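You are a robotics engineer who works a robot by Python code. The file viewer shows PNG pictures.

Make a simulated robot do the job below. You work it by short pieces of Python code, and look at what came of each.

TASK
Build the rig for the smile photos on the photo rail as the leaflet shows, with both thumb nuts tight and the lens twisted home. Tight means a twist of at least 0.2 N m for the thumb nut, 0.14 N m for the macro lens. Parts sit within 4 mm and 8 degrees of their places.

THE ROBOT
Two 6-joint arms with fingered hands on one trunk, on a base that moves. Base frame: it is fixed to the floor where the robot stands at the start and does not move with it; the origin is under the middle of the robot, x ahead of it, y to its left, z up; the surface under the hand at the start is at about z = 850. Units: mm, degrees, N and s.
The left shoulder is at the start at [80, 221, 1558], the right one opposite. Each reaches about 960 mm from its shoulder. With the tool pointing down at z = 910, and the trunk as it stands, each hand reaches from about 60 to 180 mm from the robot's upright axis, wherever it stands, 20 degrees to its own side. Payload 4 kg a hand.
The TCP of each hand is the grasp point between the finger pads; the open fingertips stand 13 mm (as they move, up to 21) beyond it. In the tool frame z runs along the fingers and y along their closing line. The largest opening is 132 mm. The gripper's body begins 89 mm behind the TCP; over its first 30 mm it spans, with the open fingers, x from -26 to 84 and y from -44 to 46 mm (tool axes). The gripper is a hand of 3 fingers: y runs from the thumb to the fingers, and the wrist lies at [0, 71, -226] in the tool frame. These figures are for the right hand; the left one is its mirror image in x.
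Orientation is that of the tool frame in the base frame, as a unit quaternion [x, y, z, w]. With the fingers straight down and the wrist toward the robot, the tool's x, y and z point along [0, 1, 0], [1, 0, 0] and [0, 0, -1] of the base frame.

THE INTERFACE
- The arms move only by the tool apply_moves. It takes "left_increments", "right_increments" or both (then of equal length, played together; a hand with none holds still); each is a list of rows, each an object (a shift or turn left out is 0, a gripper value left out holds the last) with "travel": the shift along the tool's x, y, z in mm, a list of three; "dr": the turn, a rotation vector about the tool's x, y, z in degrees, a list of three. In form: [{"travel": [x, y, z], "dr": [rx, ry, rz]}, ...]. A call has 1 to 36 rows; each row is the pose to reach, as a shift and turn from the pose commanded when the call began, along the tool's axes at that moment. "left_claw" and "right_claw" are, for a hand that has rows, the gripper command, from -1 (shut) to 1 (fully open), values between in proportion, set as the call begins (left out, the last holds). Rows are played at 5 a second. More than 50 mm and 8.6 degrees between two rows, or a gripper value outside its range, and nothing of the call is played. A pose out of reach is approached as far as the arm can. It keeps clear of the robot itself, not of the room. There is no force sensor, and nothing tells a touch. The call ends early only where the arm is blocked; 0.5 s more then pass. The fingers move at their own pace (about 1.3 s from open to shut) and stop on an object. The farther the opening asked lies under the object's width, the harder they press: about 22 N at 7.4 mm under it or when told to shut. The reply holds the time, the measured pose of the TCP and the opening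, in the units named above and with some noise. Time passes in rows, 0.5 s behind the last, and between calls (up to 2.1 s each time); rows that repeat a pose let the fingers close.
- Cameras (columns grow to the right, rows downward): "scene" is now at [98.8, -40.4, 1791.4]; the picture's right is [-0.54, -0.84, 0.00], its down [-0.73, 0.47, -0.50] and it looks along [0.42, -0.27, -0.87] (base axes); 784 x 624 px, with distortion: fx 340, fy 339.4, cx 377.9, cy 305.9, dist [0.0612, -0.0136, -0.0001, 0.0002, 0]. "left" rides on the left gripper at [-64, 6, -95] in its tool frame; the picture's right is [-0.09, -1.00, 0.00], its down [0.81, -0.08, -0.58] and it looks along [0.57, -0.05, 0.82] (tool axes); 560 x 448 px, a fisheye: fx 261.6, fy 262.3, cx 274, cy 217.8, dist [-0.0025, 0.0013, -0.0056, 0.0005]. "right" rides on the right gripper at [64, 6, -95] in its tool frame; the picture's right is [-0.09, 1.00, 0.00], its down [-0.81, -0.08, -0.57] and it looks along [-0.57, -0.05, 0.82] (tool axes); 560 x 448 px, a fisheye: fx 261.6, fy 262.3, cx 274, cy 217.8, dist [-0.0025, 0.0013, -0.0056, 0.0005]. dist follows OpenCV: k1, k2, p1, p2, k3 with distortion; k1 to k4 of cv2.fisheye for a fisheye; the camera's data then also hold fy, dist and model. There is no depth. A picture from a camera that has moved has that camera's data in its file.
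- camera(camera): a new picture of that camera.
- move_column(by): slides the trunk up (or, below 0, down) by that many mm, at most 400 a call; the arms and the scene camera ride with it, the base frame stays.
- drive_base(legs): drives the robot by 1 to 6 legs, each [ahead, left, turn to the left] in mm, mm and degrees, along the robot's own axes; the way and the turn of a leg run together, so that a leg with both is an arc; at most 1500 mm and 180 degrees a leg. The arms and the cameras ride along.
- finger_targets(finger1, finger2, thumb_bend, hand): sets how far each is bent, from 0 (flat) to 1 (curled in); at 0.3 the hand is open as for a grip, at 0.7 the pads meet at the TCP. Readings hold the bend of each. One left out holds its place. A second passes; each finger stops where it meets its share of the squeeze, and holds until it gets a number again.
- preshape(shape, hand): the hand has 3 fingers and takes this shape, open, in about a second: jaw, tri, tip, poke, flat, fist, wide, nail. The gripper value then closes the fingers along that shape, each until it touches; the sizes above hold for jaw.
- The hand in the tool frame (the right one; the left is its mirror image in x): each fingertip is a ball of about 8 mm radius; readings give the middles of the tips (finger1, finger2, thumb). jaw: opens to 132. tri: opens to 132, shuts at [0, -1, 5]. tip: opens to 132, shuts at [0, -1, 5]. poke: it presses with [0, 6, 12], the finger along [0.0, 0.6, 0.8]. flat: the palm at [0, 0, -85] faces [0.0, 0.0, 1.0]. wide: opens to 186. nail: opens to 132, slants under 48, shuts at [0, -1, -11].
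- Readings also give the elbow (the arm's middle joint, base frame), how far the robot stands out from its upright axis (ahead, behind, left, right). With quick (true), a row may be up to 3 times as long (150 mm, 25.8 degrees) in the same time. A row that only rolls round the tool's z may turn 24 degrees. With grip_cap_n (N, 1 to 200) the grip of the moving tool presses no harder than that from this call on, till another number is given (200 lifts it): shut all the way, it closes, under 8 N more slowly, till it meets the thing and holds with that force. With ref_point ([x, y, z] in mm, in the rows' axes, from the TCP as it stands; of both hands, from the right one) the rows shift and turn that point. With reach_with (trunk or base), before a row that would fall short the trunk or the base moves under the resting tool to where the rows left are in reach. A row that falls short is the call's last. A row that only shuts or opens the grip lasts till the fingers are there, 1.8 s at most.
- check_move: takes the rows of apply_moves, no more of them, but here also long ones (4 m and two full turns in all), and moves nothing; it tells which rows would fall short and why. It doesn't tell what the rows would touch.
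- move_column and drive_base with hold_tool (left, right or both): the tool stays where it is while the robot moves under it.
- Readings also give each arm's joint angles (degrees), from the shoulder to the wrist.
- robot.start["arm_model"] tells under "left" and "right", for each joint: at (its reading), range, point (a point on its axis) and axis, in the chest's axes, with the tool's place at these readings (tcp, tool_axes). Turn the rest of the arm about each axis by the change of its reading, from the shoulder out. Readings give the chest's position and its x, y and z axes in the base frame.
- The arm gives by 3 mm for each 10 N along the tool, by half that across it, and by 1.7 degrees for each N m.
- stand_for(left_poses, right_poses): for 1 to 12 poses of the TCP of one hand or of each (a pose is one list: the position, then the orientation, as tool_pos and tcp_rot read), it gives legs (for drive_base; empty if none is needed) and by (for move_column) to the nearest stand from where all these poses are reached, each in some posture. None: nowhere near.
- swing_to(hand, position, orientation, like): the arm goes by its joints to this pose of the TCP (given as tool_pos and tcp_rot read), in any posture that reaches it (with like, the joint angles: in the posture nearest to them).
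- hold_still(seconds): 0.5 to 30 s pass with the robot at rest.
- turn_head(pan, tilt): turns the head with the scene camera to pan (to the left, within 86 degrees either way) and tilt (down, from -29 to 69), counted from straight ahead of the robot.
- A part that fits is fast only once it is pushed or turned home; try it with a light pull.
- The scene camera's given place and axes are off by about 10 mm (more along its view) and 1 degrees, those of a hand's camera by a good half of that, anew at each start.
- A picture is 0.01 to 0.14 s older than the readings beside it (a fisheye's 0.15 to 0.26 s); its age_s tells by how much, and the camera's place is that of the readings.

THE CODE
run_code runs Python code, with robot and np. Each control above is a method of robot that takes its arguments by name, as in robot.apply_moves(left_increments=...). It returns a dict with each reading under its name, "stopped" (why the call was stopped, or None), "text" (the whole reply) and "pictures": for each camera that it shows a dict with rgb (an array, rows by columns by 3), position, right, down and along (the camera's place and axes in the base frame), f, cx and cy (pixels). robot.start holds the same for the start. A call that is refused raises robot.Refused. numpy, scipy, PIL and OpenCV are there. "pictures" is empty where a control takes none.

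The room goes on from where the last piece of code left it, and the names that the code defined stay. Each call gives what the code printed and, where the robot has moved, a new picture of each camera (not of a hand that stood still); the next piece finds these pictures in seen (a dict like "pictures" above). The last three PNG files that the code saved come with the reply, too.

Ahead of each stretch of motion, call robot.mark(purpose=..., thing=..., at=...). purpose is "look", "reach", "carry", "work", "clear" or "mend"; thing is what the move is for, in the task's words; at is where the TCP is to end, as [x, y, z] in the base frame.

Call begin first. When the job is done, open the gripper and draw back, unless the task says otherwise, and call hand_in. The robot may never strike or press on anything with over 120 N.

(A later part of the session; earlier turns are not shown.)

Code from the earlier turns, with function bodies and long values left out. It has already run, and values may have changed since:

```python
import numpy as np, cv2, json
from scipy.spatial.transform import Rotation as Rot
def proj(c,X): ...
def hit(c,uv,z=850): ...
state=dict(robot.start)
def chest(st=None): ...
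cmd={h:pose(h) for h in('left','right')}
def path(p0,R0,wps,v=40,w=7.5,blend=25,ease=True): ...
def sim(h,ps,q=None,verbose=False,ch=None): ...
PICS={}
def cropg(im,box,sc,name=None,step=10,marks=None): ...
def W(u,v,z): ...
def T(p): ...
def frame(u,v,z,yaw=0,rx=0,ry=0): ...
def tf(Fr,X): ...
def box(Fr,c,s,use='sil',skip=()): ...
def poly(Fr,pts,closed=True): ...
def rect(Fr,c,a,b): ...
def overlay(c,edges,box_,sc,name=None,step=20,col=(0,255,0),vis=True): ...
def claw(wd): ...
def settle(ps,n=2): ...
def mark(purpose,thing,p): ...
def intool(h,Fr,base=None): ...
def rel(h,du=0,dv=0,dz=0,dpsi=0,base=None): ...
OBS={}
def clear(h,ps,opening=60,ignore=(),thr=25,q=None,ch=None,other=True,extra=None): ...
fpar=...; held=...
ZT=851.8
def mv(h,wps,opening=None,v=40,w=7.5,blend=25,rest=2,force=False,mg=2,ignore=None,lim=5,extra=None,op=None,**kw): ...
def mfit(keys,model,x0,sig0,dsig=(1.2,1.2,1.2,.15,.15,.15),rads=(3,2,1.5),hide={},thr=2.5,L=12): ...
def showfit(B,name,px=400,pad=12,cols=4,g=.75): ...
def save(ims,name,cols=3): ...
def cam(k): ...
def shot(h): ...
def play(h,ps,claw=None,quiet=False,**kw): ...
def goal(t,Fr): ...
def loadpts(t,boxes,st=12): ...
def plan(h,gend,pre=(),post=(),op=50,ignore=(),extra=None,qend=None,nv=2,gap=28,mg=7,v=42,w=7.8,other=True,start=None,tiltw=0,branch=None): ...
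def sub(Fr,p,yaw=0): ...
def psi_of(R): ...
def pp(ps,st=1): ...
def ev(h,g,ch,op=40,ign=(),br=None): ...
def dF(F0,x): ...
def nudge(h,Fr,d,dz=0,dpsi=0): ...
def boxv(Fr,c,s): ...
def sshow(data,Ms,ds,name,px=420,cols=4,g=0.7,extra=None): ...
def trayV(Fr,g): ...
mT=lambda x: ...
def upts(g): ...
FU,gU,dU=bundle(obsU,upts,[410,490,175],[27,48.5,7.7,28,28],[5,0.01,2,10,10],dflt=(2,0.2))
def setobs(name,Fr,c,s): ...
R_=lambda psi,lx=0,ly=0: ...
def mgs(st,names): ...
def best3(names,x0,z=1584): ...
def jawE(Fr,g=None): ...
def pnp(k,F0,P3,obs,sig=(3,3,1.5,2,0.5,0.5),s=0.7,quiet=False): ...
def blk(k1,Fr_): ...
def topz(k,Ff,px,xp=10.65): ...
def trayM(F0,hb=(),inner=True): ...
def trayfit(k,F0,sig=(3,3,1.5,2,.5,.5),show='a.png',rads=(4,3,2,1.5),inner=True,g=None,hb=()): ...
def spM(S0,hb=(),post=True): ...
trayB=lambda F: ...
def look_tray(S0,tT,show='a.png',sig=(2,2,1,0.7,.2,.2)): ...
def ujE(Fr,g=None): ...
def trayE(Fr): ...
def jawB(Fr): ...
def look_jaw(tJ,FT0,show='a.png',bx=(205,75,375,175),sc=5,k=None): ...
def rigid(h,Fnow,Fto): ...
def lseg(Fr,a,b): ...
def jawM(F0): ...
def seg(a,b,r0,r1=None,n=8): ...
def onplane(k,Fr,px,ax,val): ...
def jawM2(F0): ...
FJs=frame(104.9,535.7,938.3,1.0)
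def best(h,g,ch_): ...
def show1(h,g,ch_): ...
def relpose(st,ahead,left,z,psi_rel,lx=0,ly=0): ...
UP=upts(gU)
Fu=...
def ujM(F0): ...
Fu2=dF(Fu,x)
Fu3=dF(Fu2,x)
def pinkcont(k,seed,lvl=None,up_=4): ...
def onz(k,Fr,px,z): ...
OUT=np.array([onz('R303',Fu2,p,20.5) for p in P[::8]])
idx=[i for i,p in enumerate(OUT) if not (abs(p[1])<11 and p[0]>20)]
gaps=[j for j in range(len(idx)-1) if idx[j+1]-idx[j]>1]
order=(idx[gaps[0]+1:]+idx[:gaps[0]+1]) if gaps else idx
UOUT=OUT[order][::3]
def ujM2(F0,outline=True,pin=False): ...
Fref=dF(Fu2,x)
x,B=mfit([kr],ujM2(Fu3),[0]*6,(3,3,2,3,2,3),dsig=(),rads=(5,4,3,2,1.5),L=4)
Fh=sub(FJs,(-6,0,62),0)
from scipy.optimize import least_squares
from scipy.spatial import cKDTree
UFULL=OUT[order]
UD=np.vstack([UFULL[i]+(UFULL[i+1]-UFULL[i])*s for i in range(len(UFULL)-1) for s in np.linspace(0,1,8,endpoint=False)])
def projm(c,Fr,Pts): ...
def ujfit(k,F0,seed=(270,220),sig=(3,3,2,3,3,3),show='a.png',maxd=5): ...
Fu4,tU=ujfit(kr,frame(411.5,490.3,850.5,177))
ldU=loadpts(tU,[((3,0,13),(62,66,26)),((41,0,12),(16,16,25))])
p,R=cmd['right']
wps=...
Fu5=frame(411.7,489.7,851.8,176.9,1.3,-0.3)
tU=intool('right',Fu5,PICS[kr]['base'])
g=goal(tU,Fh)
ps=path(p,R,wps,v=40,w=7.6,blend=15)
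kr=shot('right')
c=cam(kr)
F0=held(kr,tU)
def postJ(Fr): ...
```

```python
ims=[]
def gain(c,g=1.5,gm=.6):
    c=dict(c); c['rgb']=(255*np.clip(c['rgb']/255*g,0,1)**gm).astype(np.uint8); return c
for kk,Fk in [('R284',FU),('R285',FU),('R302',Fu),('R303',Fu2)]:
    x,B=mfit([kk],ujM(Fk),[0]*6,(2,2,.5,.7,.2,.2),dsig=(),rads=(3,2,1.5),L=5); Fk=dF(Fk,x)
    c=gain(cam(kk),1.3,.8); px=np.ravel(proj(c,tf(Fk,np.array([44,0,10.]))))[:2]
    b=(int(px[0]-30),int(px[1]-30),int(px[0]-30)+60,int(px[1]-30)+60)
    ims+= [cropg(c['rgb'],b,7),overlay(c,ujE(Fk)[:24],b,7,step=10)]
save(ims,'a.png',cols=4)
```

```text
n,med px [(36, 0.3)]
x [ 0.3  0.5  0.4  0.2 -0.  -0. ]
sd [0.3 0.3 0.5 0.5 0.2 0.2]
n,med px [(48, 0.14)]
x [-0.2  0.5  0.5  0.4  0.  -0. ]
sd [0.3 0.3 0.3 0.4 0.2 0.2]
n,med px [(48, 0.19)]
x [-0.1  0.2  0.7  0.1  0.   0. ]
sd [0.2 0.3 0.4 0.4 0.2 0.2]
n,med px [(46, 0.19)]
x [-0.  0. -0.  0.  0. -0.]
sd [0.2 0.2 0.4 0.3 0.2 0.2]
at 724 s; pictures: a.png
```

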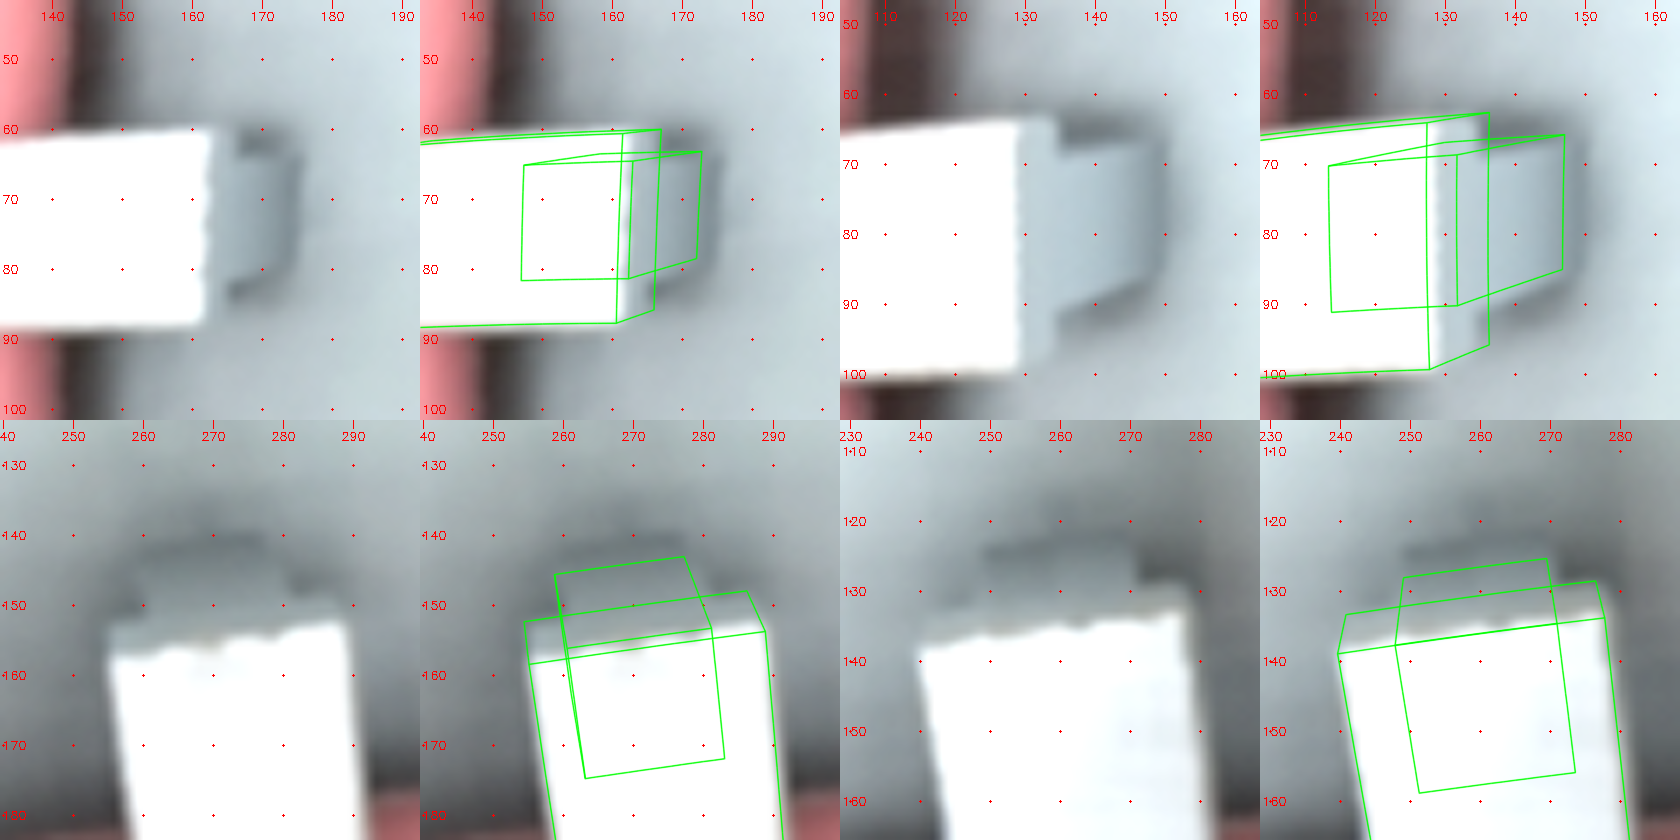

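```python
pc=tf(FU,np.array([38,0,12.]))
rows=[]
for kk in PICS:
    try:
        c=cam(kk)
    except Exception: continue
    d=np.array(c['position'])-pc; dist=np.linalg.norm(d)
    if dist>520: continue
    px=np.ravel(proj(c,pc))[:2]
    if not (10<px[0]<550 and 5<px[1]<440) or (-d)@np.array(c['along'])<0.3*dist: continue
    dl=FU[1].T@d
    rows.append((kk,int(dist),int(np.degrees(np.arctan2(dl[1],dl[0]))),int(np.degrees(np.arcsin(dl[2]/dist))),px.round().tolist()))
print(rows)
```

```text
[('R0', 477, -13, 22, [142.0, 343.0]), ('R103', 321, -44, 58, [383.0, 218.0]), ('R118', 307, -15, 63, [397.0, 152.0]), ('L123', 305, -86, 88, [267.0, 58.0]), ('R125', 398, 132, 43, [63.0, 158.0]), ('R129', 309, -16, 62, [399.0, 156.0]), ('L161', 272, 36, 43, [509.0, 268.0]), ('L168', 470, 22, 31, [483.0, 157.0]), ('R199', 195, -140, 82, [305.0, 39.0]), ('R200', 146, -142, 80, [315.0, 35.0]), ('R201', 147, -146, 80, [315.0, 38.0]), ('R206', 206, 79, 75, [204.0, 51.0]), ('R207', 153, 77, 72, [191.0, 43.0]), ('R208', 155, 77, 72, [189.0, 43.0]), ('L217', 440, -40, 23, [26.0, 212.0]), ('R226', 504, -43, 47, [474.0, 181.0]), ('R231', 505, -43, 47, [474.0, 181.0]), ('R264', 453, 32, 59, [408.0, 22.0]), ('R284', 167, 10, 64, [153.0, 74.0]), ('R285', 134, 10, 58, [122.0, 81.0]), ('R286', 133, 10, 58, [122.0, 80.0]), ('R287', 353, 2, 38, [34.0, 121.0]), ('R288', 343, 8, 36, [35.0, 149.0]), ('R289', 335, 8, 34, [27.0, 153.0]), ('R290', 330, 8, 32, [20.0, 159.0]), ('R291', 329, 8, 32, [20.0, 160.0]), ('R292', 327, 8, 32, [18.0, 161.0]), ('R294', 327, 8, 32, [18.0, 161.0]), ('R295', 327, 8, 32, [18.0, 161.0]), ('L296', 390, -2, 28, [231.0, 274.0]), ('R297', 133, 6, 66, [272.0, 165.0]), ('L298', 384, -2, 26, [230.0, 277.0]), ('L299', 383, -2, 26, [229.0, 278.0]), ('L300', 381, -2, 25, [229.0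, 283.0]), ('L301', 379, -2, 25, [228.0, 283.0]), ('R302', 133, 6, 66, [272.0, 165.0]), ('R303', 119, -3, 70, [264.0, 149.0]), ('L304', 380, -2, 24, [228.0, 285.0]), ('R305', 115, -1, 70, [266.0, 147.0])]
at 724 s; pictures: none, as the robot has not moved
```

```python
ims=[]
for kk in ['R207','R200','R206','L161','R125','L217','L304','R103']:
    c=gain(cam(kk),1.2,.8); px=np.ravel(proj(c,tf(FU,np.array([30,0,12.]))))[:2]
    d=np.linalg.norm(np.array(c['position'])-pc); hw=int(max(20,min(60,262*40/d)))
    x0=int(max(0,px[0]-hw)); y0=int(max(0,px[1]-hw)); b=(x0,y0,x0+2*hw,y0+2*hw); sc=max(1,int(440/(2*hw)))
    ims+= [cropg(c['rgb'],b,sc),overlay(c,ujE(FU)[:24]+poly(FU,[tuple(p) for p in UOUT],False),b,sc,step=20)]
save(ims,'a.png',cols=4)
```

```text
at 724 s; pictures: a.png
```

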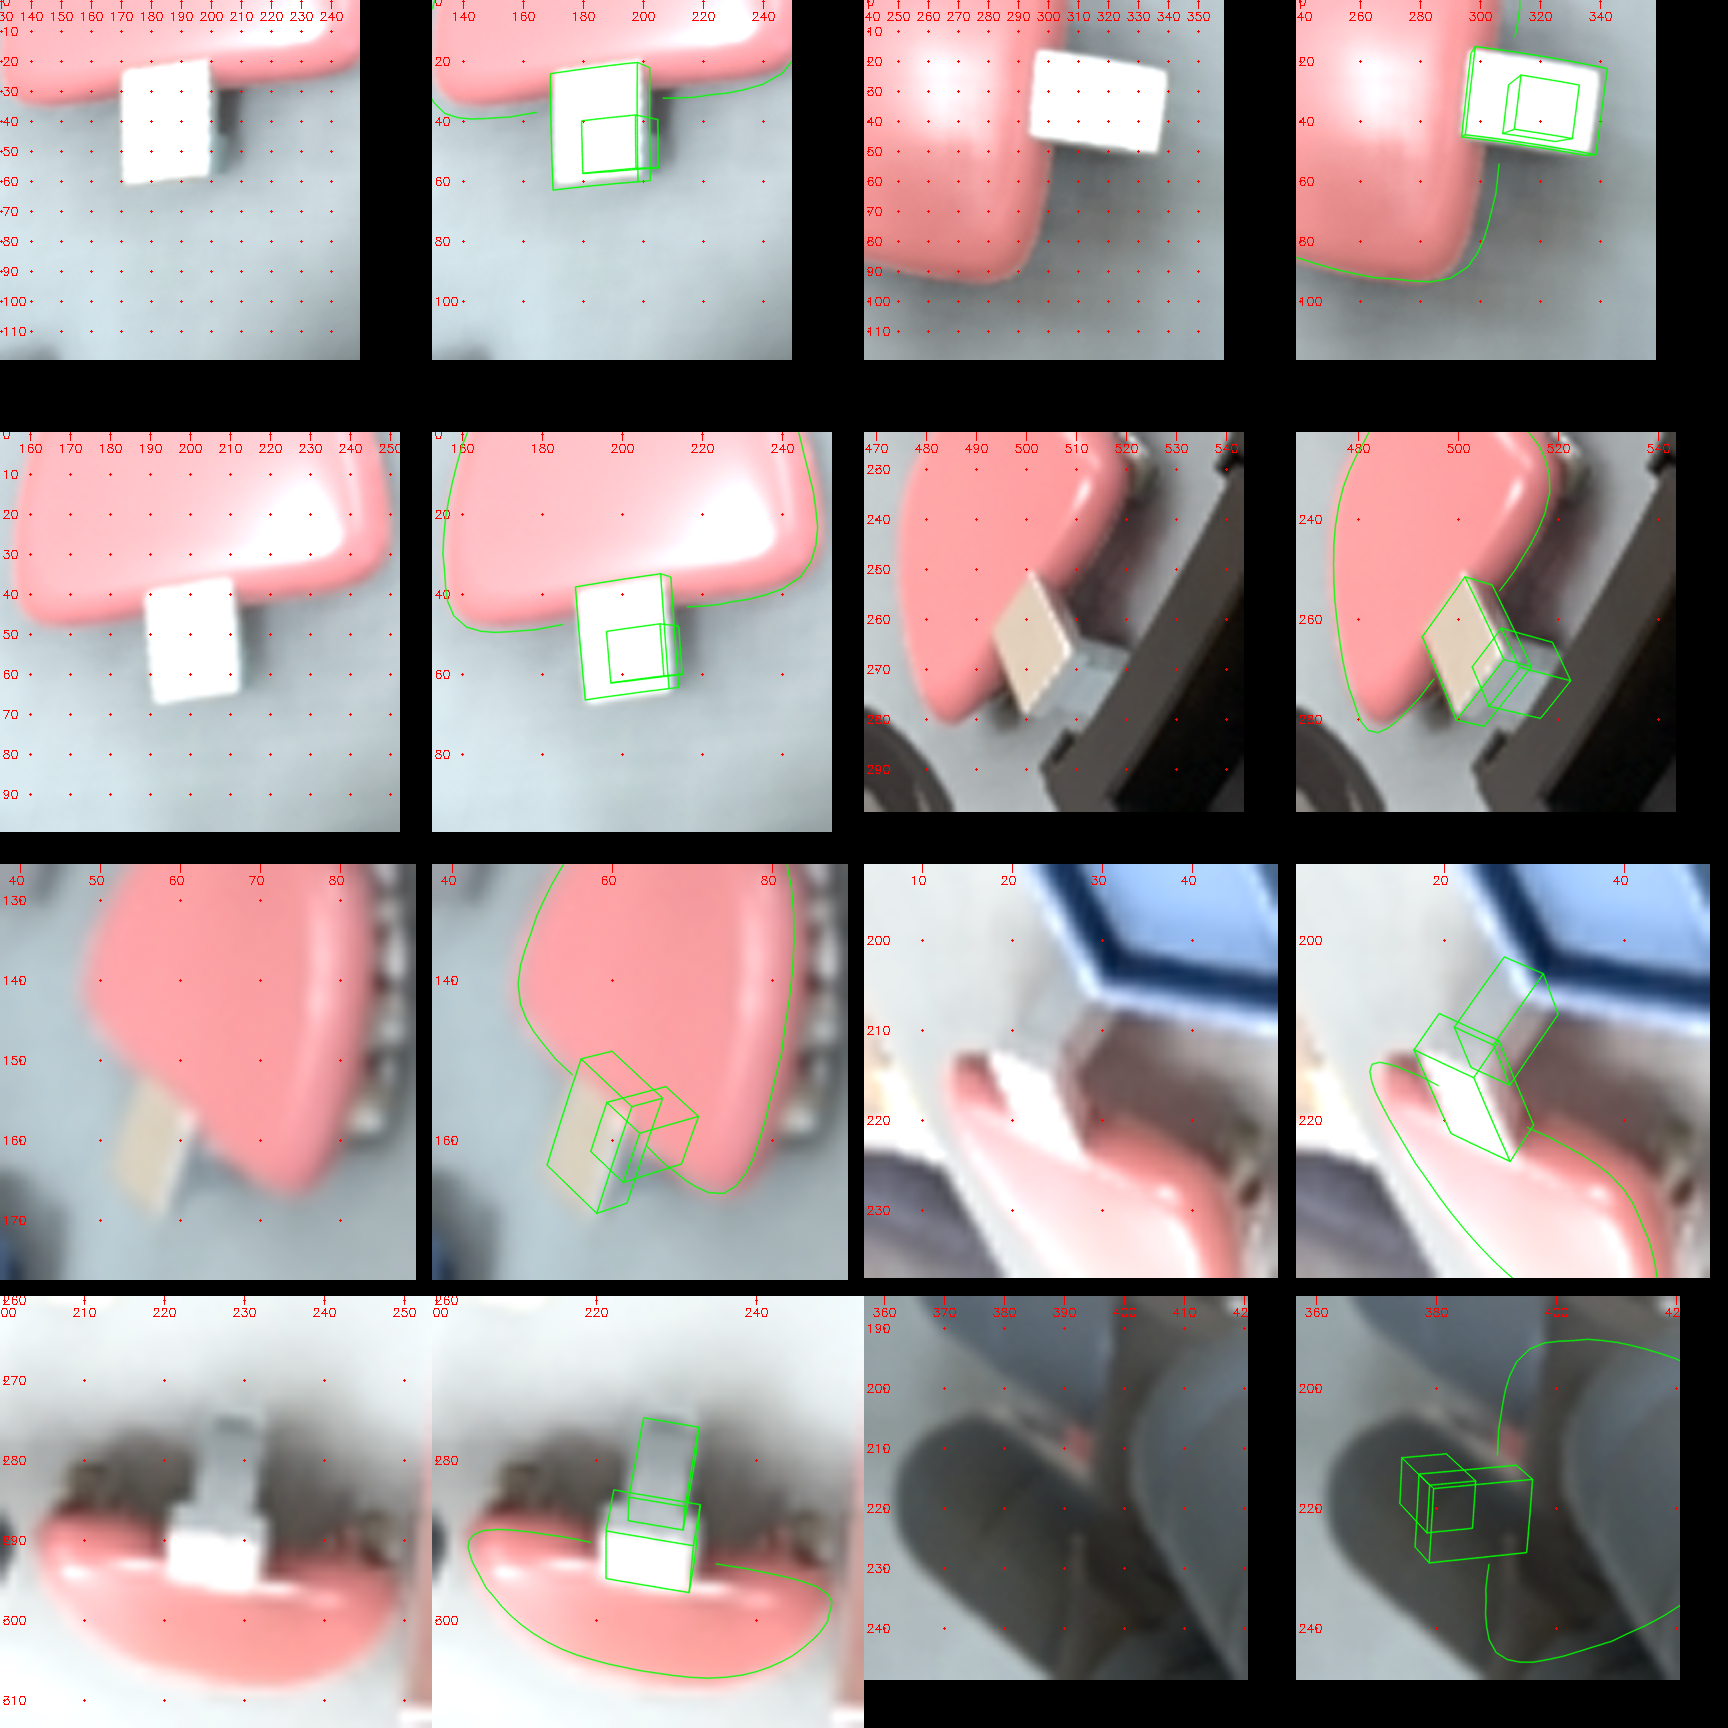

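```python
def pinE(Fr,xr=47.9,w=5.0):
    return lseg(Fr,(xr,-w,0),(xr,w,0))+lseg(Fr,(xr,-w,0),(xr,-w,9))+lseg(Fr,(xr,w,0),(xr,w,9))
def rimM(F0,hb):
    def m(x):
        Fr=dF(F0,x); ox,oy,ix,iy=x[6:10]
        return rect(Fr,(0,0,0),ox,oy)+rect(Fr,(0,0,0),ix,iy),hb
    return m
Fu6,tU=ujfit(kr,held(kr,tU),show='b.png',maxd=3)
hbU=lambda F:[(F,(44,0,9),np.array([9.,11.5,19])),(F,(38,0,20),np.array([23.,17,9]))]
P0=sub(FJs,(40.4,1.6,46.1),0)
x,B=mfit([kr],rimM(P0,hbU(Fu6)),[0]*6+[14.8,16.4,10.6,12.4],(2,2,.3,2,.3,.3,1,1,1,1),dsig=(),rads=(2.5,2,1.5),L=4)
PH=dF(P0,x); RIM=list(x[6:10]); print(fpar(PH))
c=gain(cam(kr),1.0,1.)
save([cropg(c['rgb'],(232,85,292,145),14),overlay(c,rimM(P0,[])(x)[0]+pinE(Fu6)+ujM(Fu6)(np.zeros(6))[0],(232,85,292,145),14,step=10)],'a.png',cols=2)
print('pin bottom centre in hole frame',(PH[1].T@(tf(Fu6,np.array([44,0,0.]))-PH[0])).round(1),(Rot.from_matrix(PH[1].T@Fu6[1]).as_rotvec()*57.3).round(1))
```

```text
n,med px [(56, 0.29)]
x [-0.1  0.6 -1.8 -0.6  0.1 -0.2]
sd [0.3 0.3 0.4 0.4 0.5 0.5]
n 202 / 420 rms 0.59 pose [  98.8  536.4 1000.4    0.4    1.8    0.6] in hand [-8.5 -2.  20.9] [ 6.1 -0.2  0.3]
n,med px [(39, 0.15)]
x [-0.6 -0.3  0.   0.6 -0.   0.  15.4 16.2  9.9 12.6]
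sd [0.4 0.1 0.3 0.9 0.3 0.3 0.7 0.2 0.7 0.2]
[144.6 537.7 984.4   1.6  -0.    0. ]
pin bottom centre in hole frame [-1.9 -0.9 15.5] [ 1.9  0.6 -1.2]
at 724 s; pictures: b.png, a.png
```

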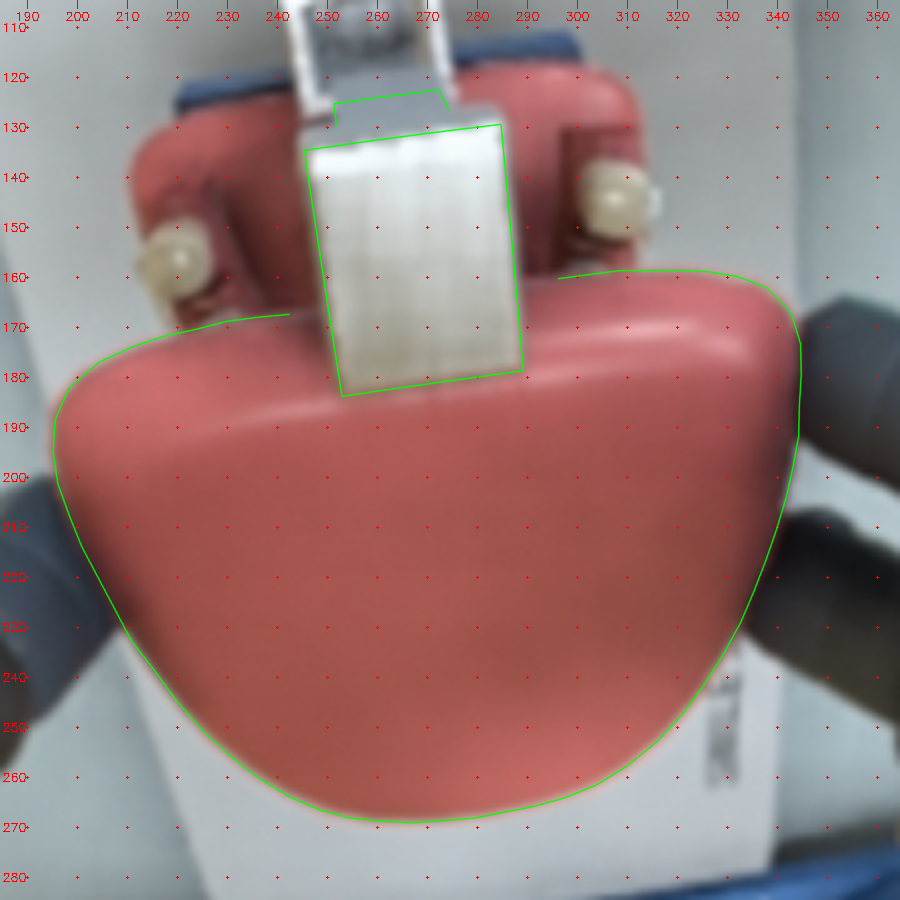

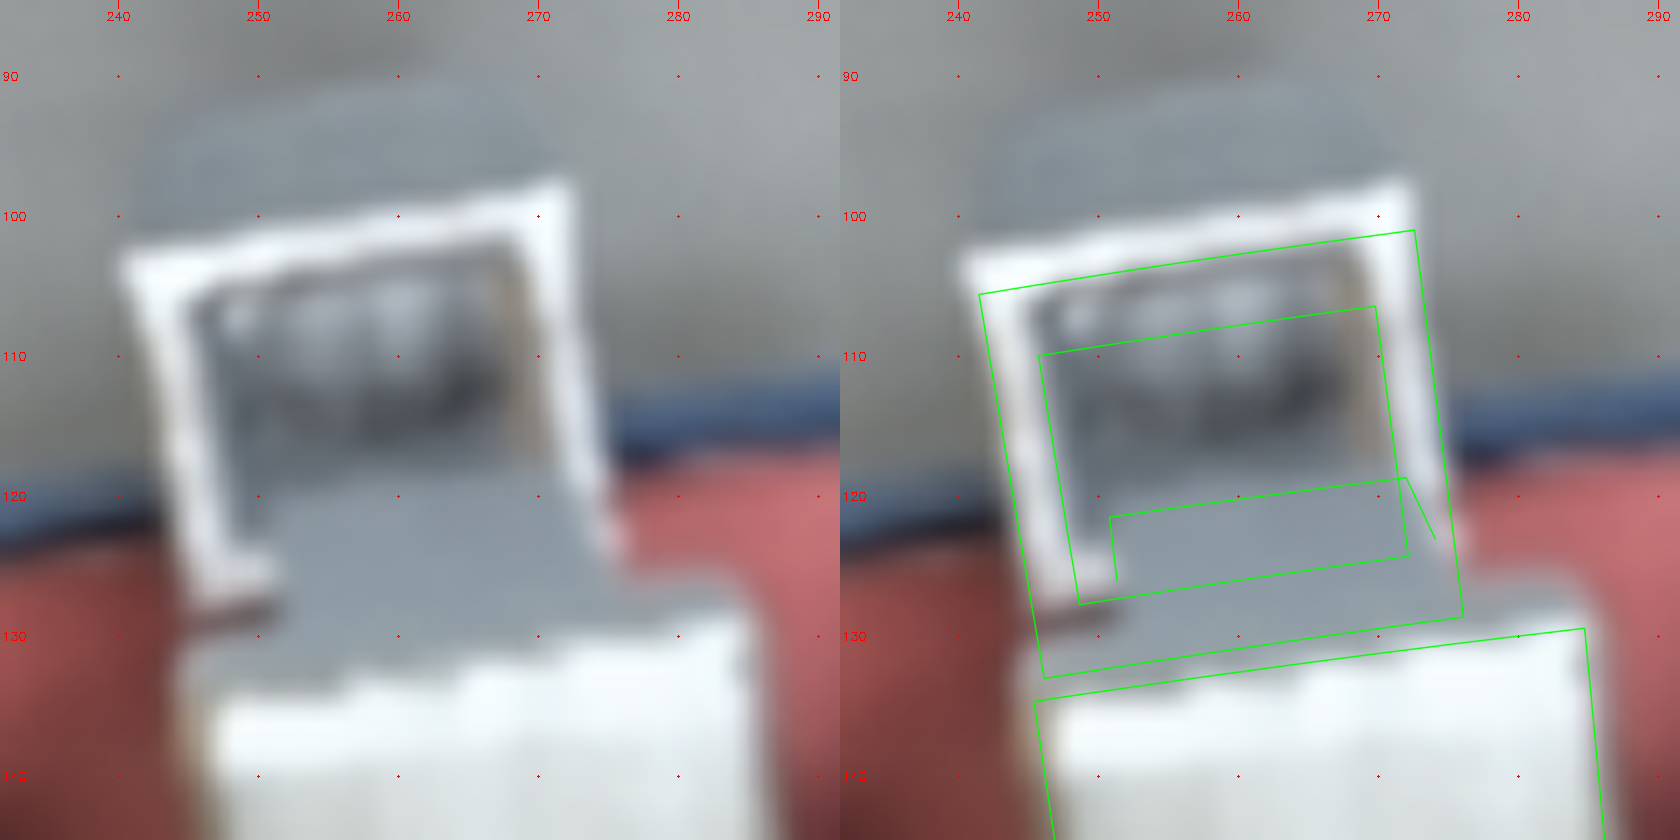

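```python
FJl=frame(104.9,535.7,938.3,1.0)
pts={'oRL':(240.1,102.5),'oRR':(272.3,97.4),'oFL':(245,128.1),'iRL':(245,105.8),'iRR':(269,101.2),'iFL':(248.7,124.2),'iR':(271.3,116),'oR':(274.7,116)}
for n,px in pts.items(): print(n,onz(kr,FJl,px,46.1).round(1))
zp=(FJl[1].T@(tf(Fu6,np.array([48,0,0.]))-FJl[0]))[2]; print(zp)
for px in [(250.6,120.1),(271.4,117.3)]: print('pin',onz(kr,FJl,px,zp).round(1), onz(kr,Fu6,px,0).round(1))
```

```text
oRL [49.1  9.9 46.1]
oRR [49.4 -6.8 46.1]
oFL [34.8  9.5 46.1]
iRL [46.9  7.7 46.1]
iRR [47.6 -4.9 46.1]
iFL [36.7  7.2 46.1]
iR [39.5 -5.2 46.1]
oR [39.2 -6.9 46.1]
61.53051402748906
pin [42.4  5.3 61.5] [48.6  5.   0. ]
pin [42.4 -4.5 61.5] [48.6 -4.8  0. ]
at 724 s; pictures: none, as the robot has not moved
```

```python
m1=onz(kr,FJl,(219.3,157),32.2); m2=onz(kr,FJl,(306.3,145),32.2); print(m1.round(1),m2.round(1),np.degrees(np.arctan2(-(m1[0]-m2[0]),m1[1]-m2[1])).round(1))
t1=onz(kr,FJl,(219.5,123),29-23); t2=onz(kr,FJl,(299,110.7),6); print(t1.round(1),t2.round(1))
PINC=np.array([44.6,0.1,0])
Fpin=sub(Fu6,tuple(PINC),0); print((FJl[1].T@(Fpin[0]-FJl[0])).round(1))
Fto=sub(FJl,(41.7,1.3,50.3),0.3)
g=rigid('right',Fpin,Fto); print(T(g[0])-T(cmd['right'][0]), psi_of(g[1]))
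mv('right',[g],v=10,w=2,rest=3,ignore=('ljaw','ljpost'))
kr=shot('right')
c=cam(kr)
save([cropg(c['rgb'],(232,90,292,150),14)],'a.png',cols=2)
Fu6,tU=ujfit(kr,held(kr,tU),show='b.png',maxd=3)
```

```text
[15.5 28.9 32.2] [ 15.5 -25.   32.2] 0.0
[30.7 28.9  6. ] [ 31.7 -26.    6. ]
[38.5  0.4 61.6]
[  3.    1.  -11.6] -178.5
right rows 3 margin 13.6 err 0.0 near {} qend [  -5.   12.    0.   87.  -12.  -67. -158.]
right t 725.2 T [ 112.1  537.6 1008.9] d [ 1.9 -0.2 -0.4] w 59.2 mg 13.6
R307
n,med px [(56, 0.25)]
x [-0.2 -0.1 -1.8 -0.1  0.1 -0.3]
sd [0.3 0.3 0.4 0.3 0.5 0.5]
n 209 / 376 rms 0.64 pose [103.4 536.8 987.2   1.3  -0.2  -0.1] in hand [-8.6 -2.  21. ] [ 6.  -0.4  0.3]
at 725 s; pictures: scene, right, a.png, b.png
```

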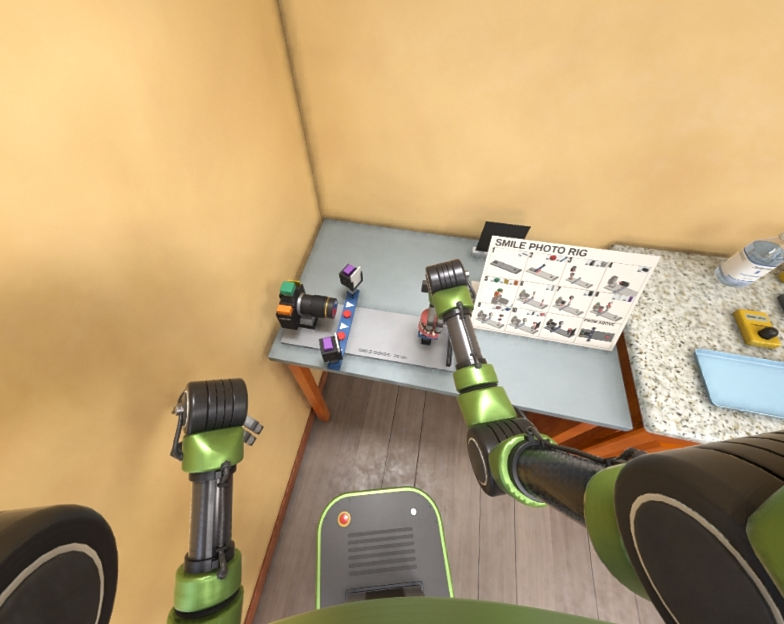

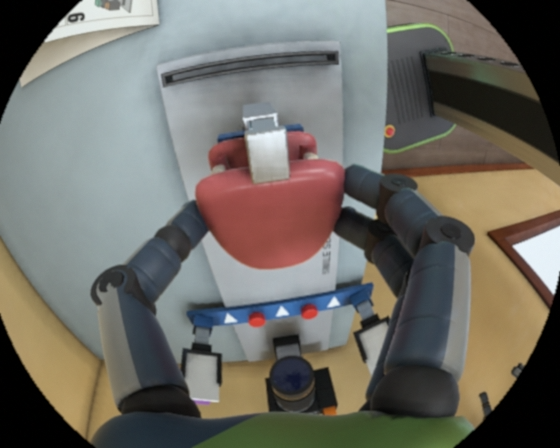

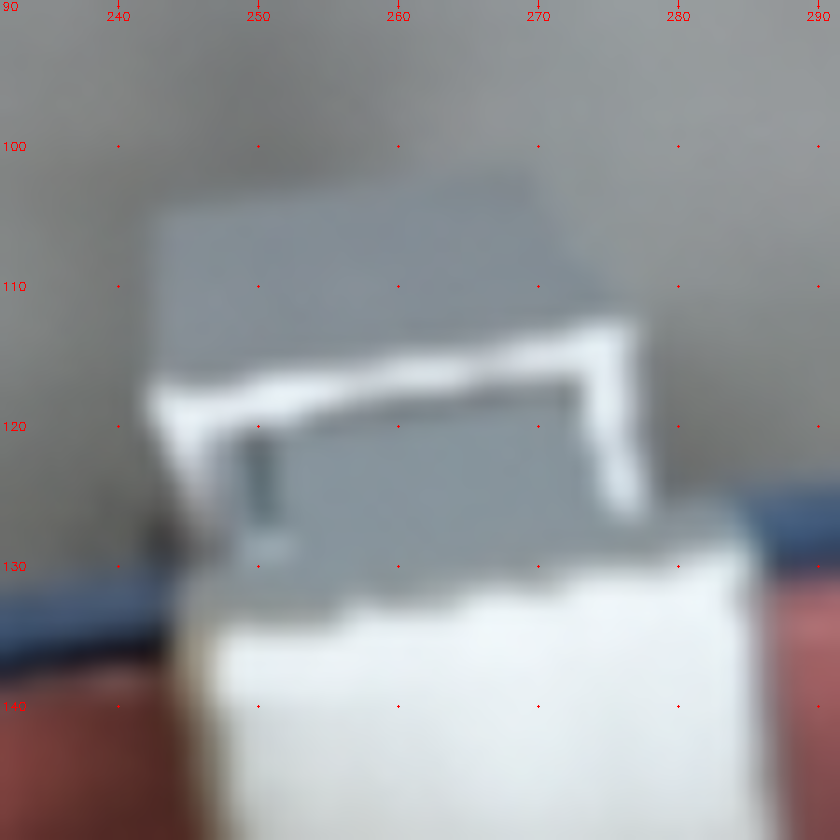

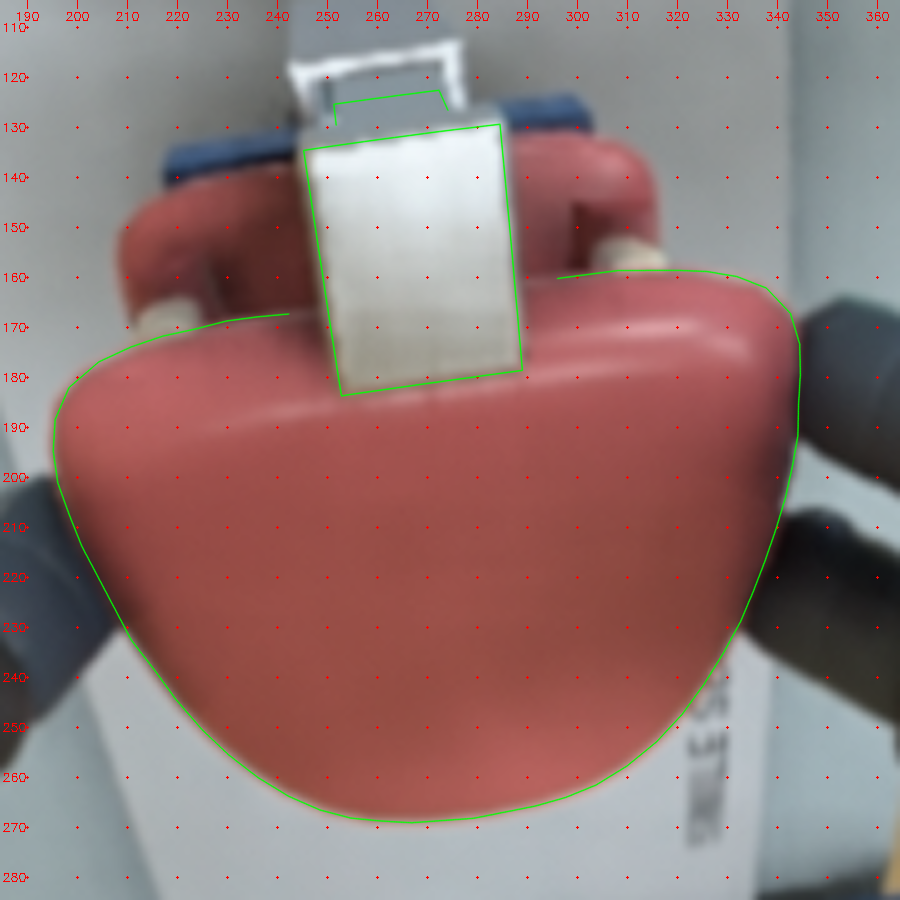

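```python
pts={'oRL':(242,117.1),'oRR':(277.1,112.3),'iRL':(247,120.4),'iRR':(273.2,116.3)}
for z in (45.1,46.1,47.1):
    print(z,{n:onz(kr,FJl,px,z).round(1).tolist() for n,px in pts.items()})
zp=(FJl[1].T@(tf(Fu6,np.array([48,0,0.]))-FJl[0]))[2]; print(zp)
for px in [(250.8,120.2),(271.6,117.4)]: print('pin',onz(kr,FJl,px,zp).round(1), onz(kr,Fu6,px,0).round(1))
```

```text
45.1 {'oRL': [48.3, 10.2, 45.1], 'oRR': [48.4, -6.8, 45.1], 'iRL': [46.3, 8.1, 45.1], 'iRR': [46.7, -4.7, 45.1]}
46.1 {'oRL': [48.5, 10.2, 46.1], 'oRR': [48.6, -6.7, 46.1], 'iRL': [46.5, 8.0, 46.1], 'iRR': [46.9, -4.7, 46.1]}
47.1 {'oRL': [48.7, 10.1, 47.1], 'oRR': [48.9, -6.6, 47.1], 'iRL': [46.7, 8.0, 47.1], 'iRR': [47.1, -4.6, 47.1]}
49.02919466368883
pin [47.   6.2 49. ] [48.5  4.9  0. ]
pin [47.1 -3.6 49. ] [48.6 -4.9 -0. ]
at 725 s; pictures: none, as the robot has not moved
```

```python
mv('right',[nudge('right',FJl,(-1.5,0.3),-0.5)],v=8,rest=3,ignore=('ljaw','ljpost'))
kr=shot('right'); c=cam(kr)
save([cropg(c['rgb'],(232,90,292,150),14)],'a.png',cols=2)
Fu6=held(kr,tU); print((FJl[1].T@(tf(Fu6,np.array([48.6,0,0.]))-FJl[0])).round(1))
```

```text
right rows 1 margin 13.8 err 0.0 near {} qend [  -5.   12.    0.   87.  -12.  -67. -158.]
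right t 726.1 T [ 109.6  536.4 1009.9] d [ 1.  -1.7  1.1] w 59.2 mg 13.8
R308
[44.4  0.  50.3]
at 726 s; pictures: scene, a.png
```

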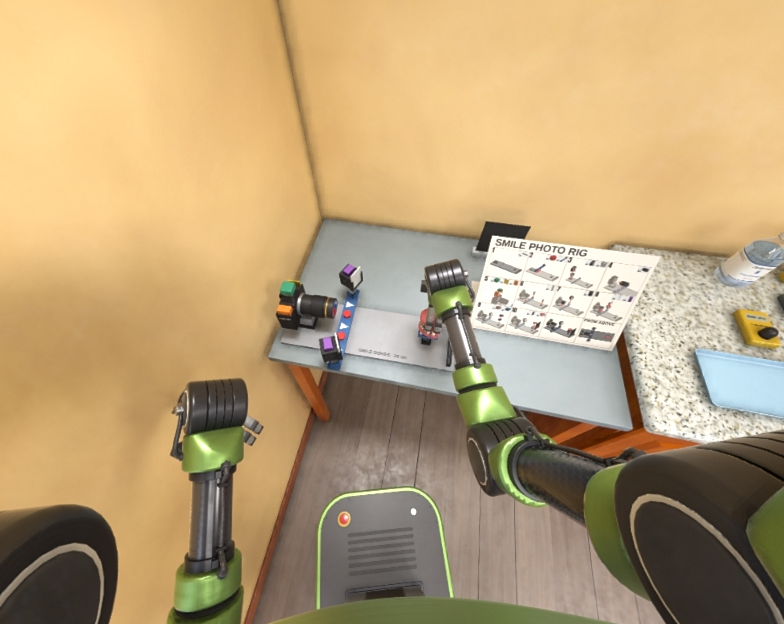

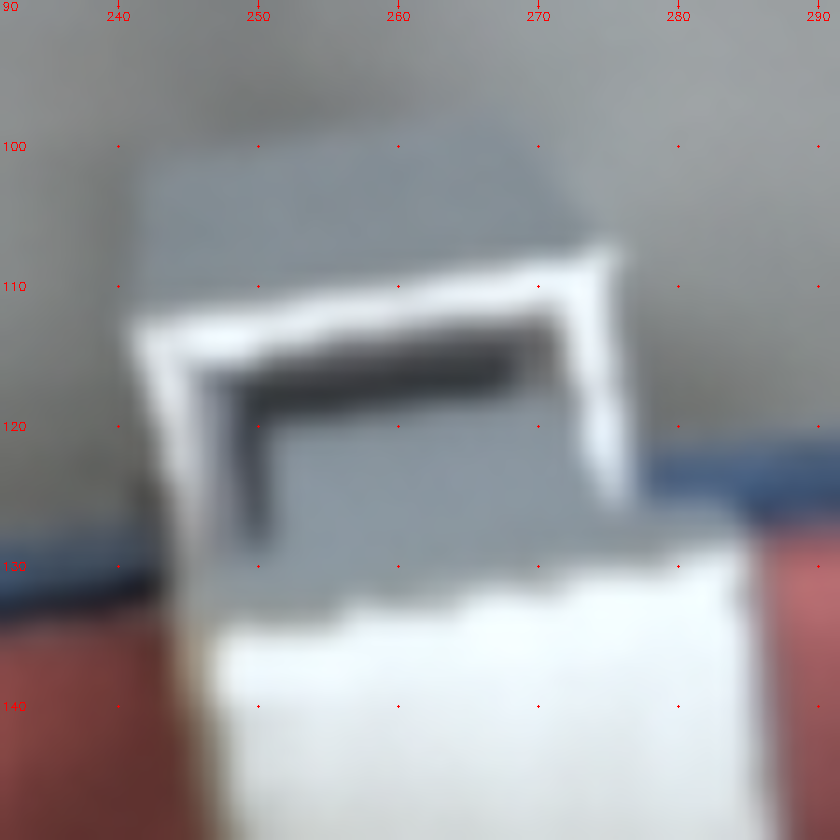

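```python
pts={'oRL':(240.7,112.3),'oRR':(275.5,107.3),'iRL':(245.5,115.8),'iRR':(271.7,111.2)}
print({n:onz(kr,FJl,px,46.1).round(1).tolist() for n,px in pts.items()})
for px in [(250.8,120.0),(271.6,117.3)]: print('pin',onz(kr,FJl,px,50.3).round(1))
```

```text
{'oRL': [48.0, 9.2, 46.1], 'oRR': [48.3, -7.6, 46.1], 'iRL': [45.9, 7.1, 46.1], 'iRR': [46.5, -5.6, 46.1]}
pin [44.4  4.9 50.3]
pin [44.4 -4.9 50.3]
at 726 s; pictures: none, as the robot has not moved
```

```python
mv('right',[nudge('right',FJl,(0.4,0.7),-2),nudge('right',FJl,(0.4,0.7),-11)],v=4,rest=2,ignore=('ljaw','ljpost'),blend=1)
kr=shot('right'); c=cam(kr)
save([cropg(c['rgb'],(232,95,292,155),14)],'a.png',cols=2)
Fu6,tU=ujfit(kr,held(kr,tU),show=None,maxd=3); print((FJl[1].T@(tf(Fu6,np.array([48.6,0,0.]))-FJl[0])).round(1))
```

```text
right rows 5 margin 13.8 err 0.0 near {} qend [  -5.   12.    0.   85.  -12.  -66. -158.]
right t 727.6 T [111.4 537.8 998.1] d [ 2.3 -1.   0.3] w 59.2 mg 13.8
R309
n,med px [(56, 0.26)]
x [-0.  -0.2 -1.4  0.1  0.  -0.4]
sd [0.3 0.3 0.4 0.4 0.5 0.5]
n 207 / 370 rms 0.71 pose [102.6 536.3 977.7   1.3  -0.3  -0.1] in hand [-8.4 -2.  21. ] [ 5.9 -0.3  0.3]
[46.3  0.9 39.5]
at 728 s; pictures: scene, right, a.png
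```

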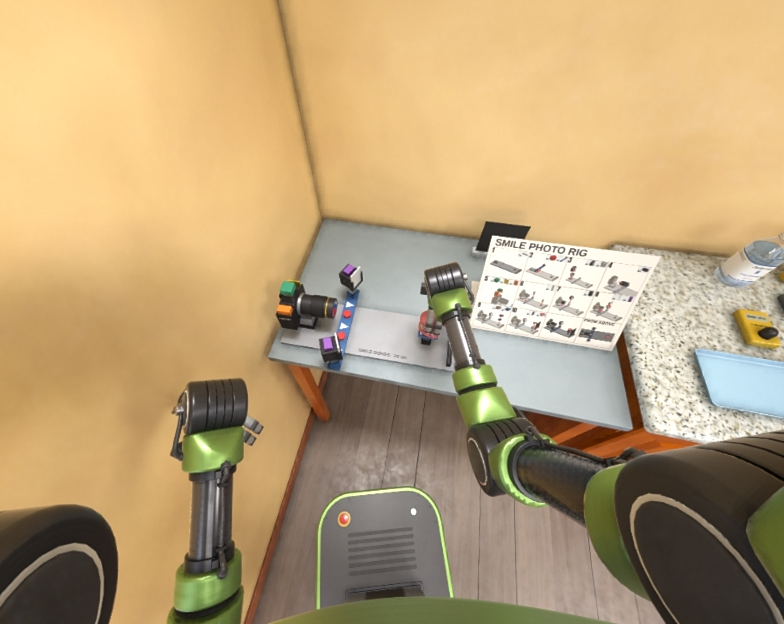

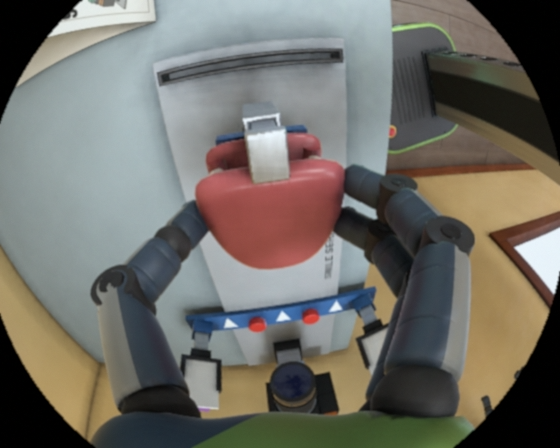

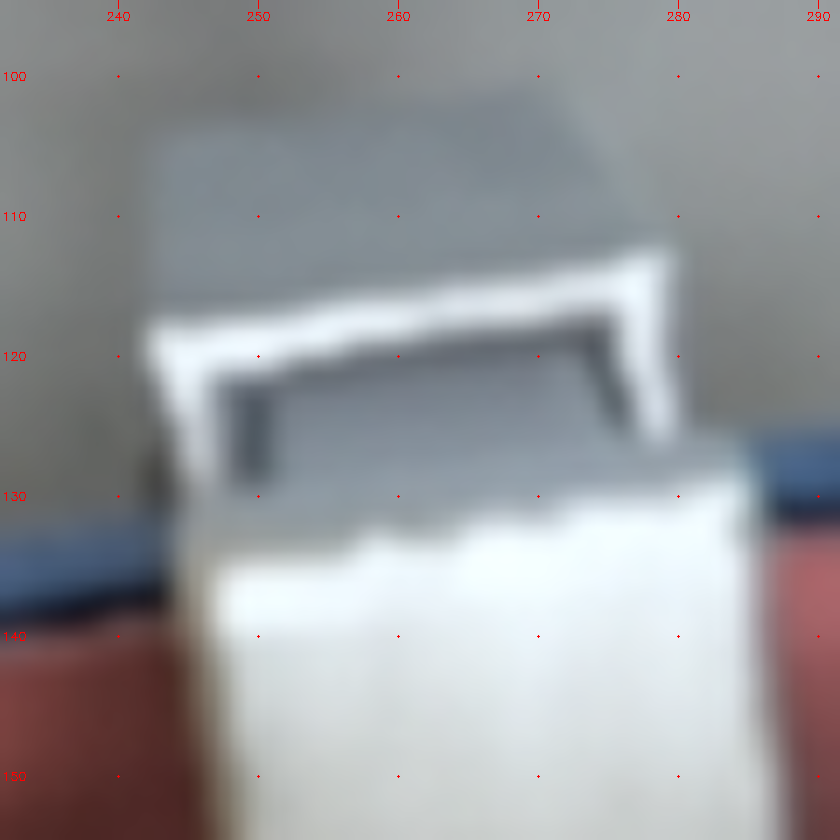

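```python
mv('right',[nudge('right',FJl,(-0.4,0.0),-8)],v=4,rest=2,ignore=('ljaw','ljpost'))
kr=shot('right'); c=cam(kr)
save([cropg(c['rgb'],(232,95,292,155),14)],'a.png',cols=2)
Fu6,tU=ujfit(kr,held(kr,tU),show=None,maxd=3); print((FJl[1].T@(tf(Fu6,np.array([48.6,0,0.]))-FJl[0])).round(1))
```

```text
right rows 4 margin 14.2 err 0.0 near {} qend [  -5.   12.    0.   84.  -13.  -64. -157.]
right t 728.9 T [109.2 537.4 993.4] d [ 0.5 -1.4  3.6] w 59.2 mg 14.2
R310
n,med px [(56, 0.22)]
x [-0.  -0.1 -1.3 -0.   0.1 -0.3]
sd [0.3 0.3 0.4 0.3 0.5 0.5]
n 188 / 335 rms 0.64 pose [100.4 535.6 972.7   1.3  -0.4   0.5] in hand [-8.4 -1.9 20.3] [ 5.9 -0.9  0.3]
[44.1  0.3 33.9]
at 729 s; pictures: scene, right, a.png
```

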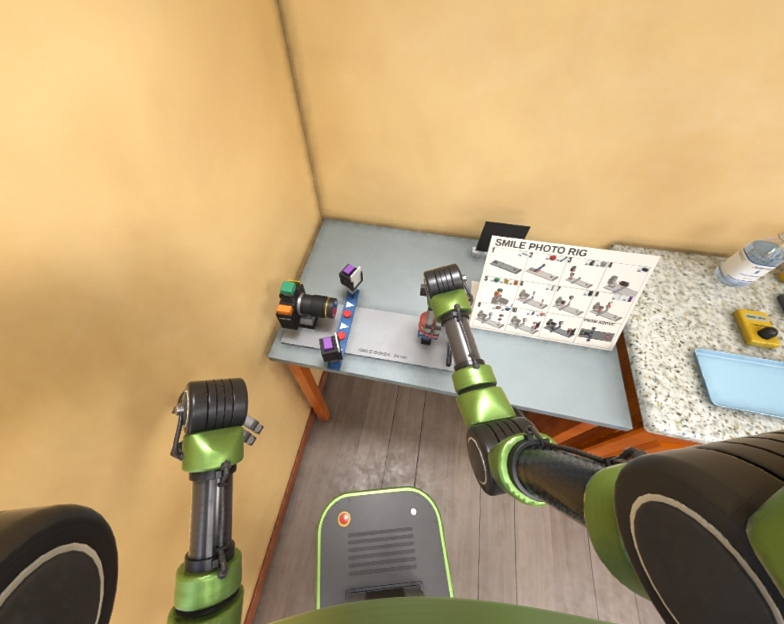

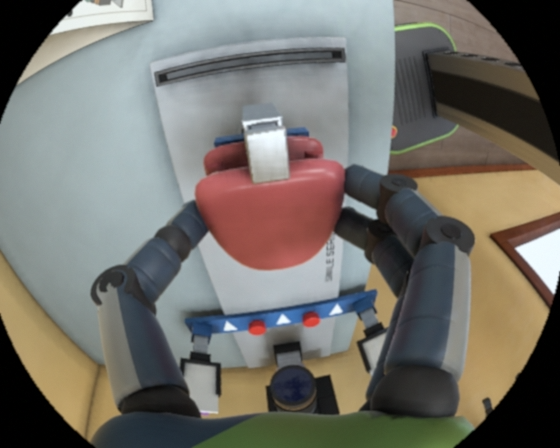

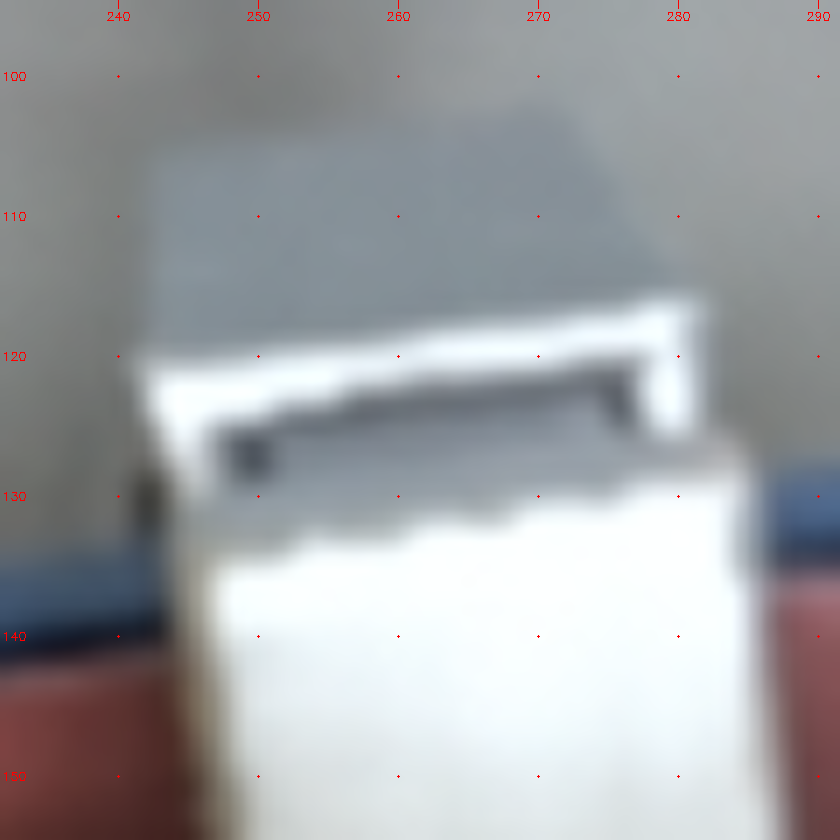

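```python
mark('clear','upper jaw',W(60,550,1120))
g=rel('right',0,0,3)
r=play('right',[g,g,g],claw(86))
kr=shot('right')
Fu7,_=ujfit(kr,sub(Fu6,(0,0,0),0),sig=(3,3,3,3,3,3),show=None,maxd=5); print((FJl[1].T@(tf(Fu7,np.array([48.6,0,0.]))-FJl[0])).round(1))
for kk,px in [('R287',(200,308)),('R287',(158,200)),('R306',(32,79)),('R306',(165,20)),('R288',(208,325)),('R289',(205,332))]:
    print(kk,T(hit(cam(kk),px,ZT)).round())
save([cropg(gain(cam('R287'),1.0,1)['rgb'],(0,180,260,448),4,step=20),cropg(cam('R306')['rgb'],(0,0,200,120),4,step=20)],'a.png',cols=2)
```

```text
right t 730.1 pos [ 473.5 -275.4  993.1] d_cmd [-2.   0.2  0.3] rot_err [-0.2  0.   0. ] w 84.0 stopped None q [  -5.5   10.8    0.    85.8  -12.8  -65.1 -157.6]
R311
n,med px [(56, 0.18)]
x [ 0.4  0.2 -2.4  0.3  0.  -0.2]
sd [0.3 0.3 0.4 0.3 0.5 0.5]
n 188 / 335 rms 0.46 pose [100.8 536.3 972.    1.1  -0.3   1.1] in hand [-8.2 -2.6 20.6] [ 5.9 -1.5  0.5]
[44.5  0.8 32.8]
R287 [239. 816. 852.]
R287 [236. 622. 852.]
R306 [235. 809. 852.]
R306 [234. 618. 852.]
R288 [238. 814. 852.]
R289 [241. 816. 852.]
at 730 s; pictures: scene, right
```

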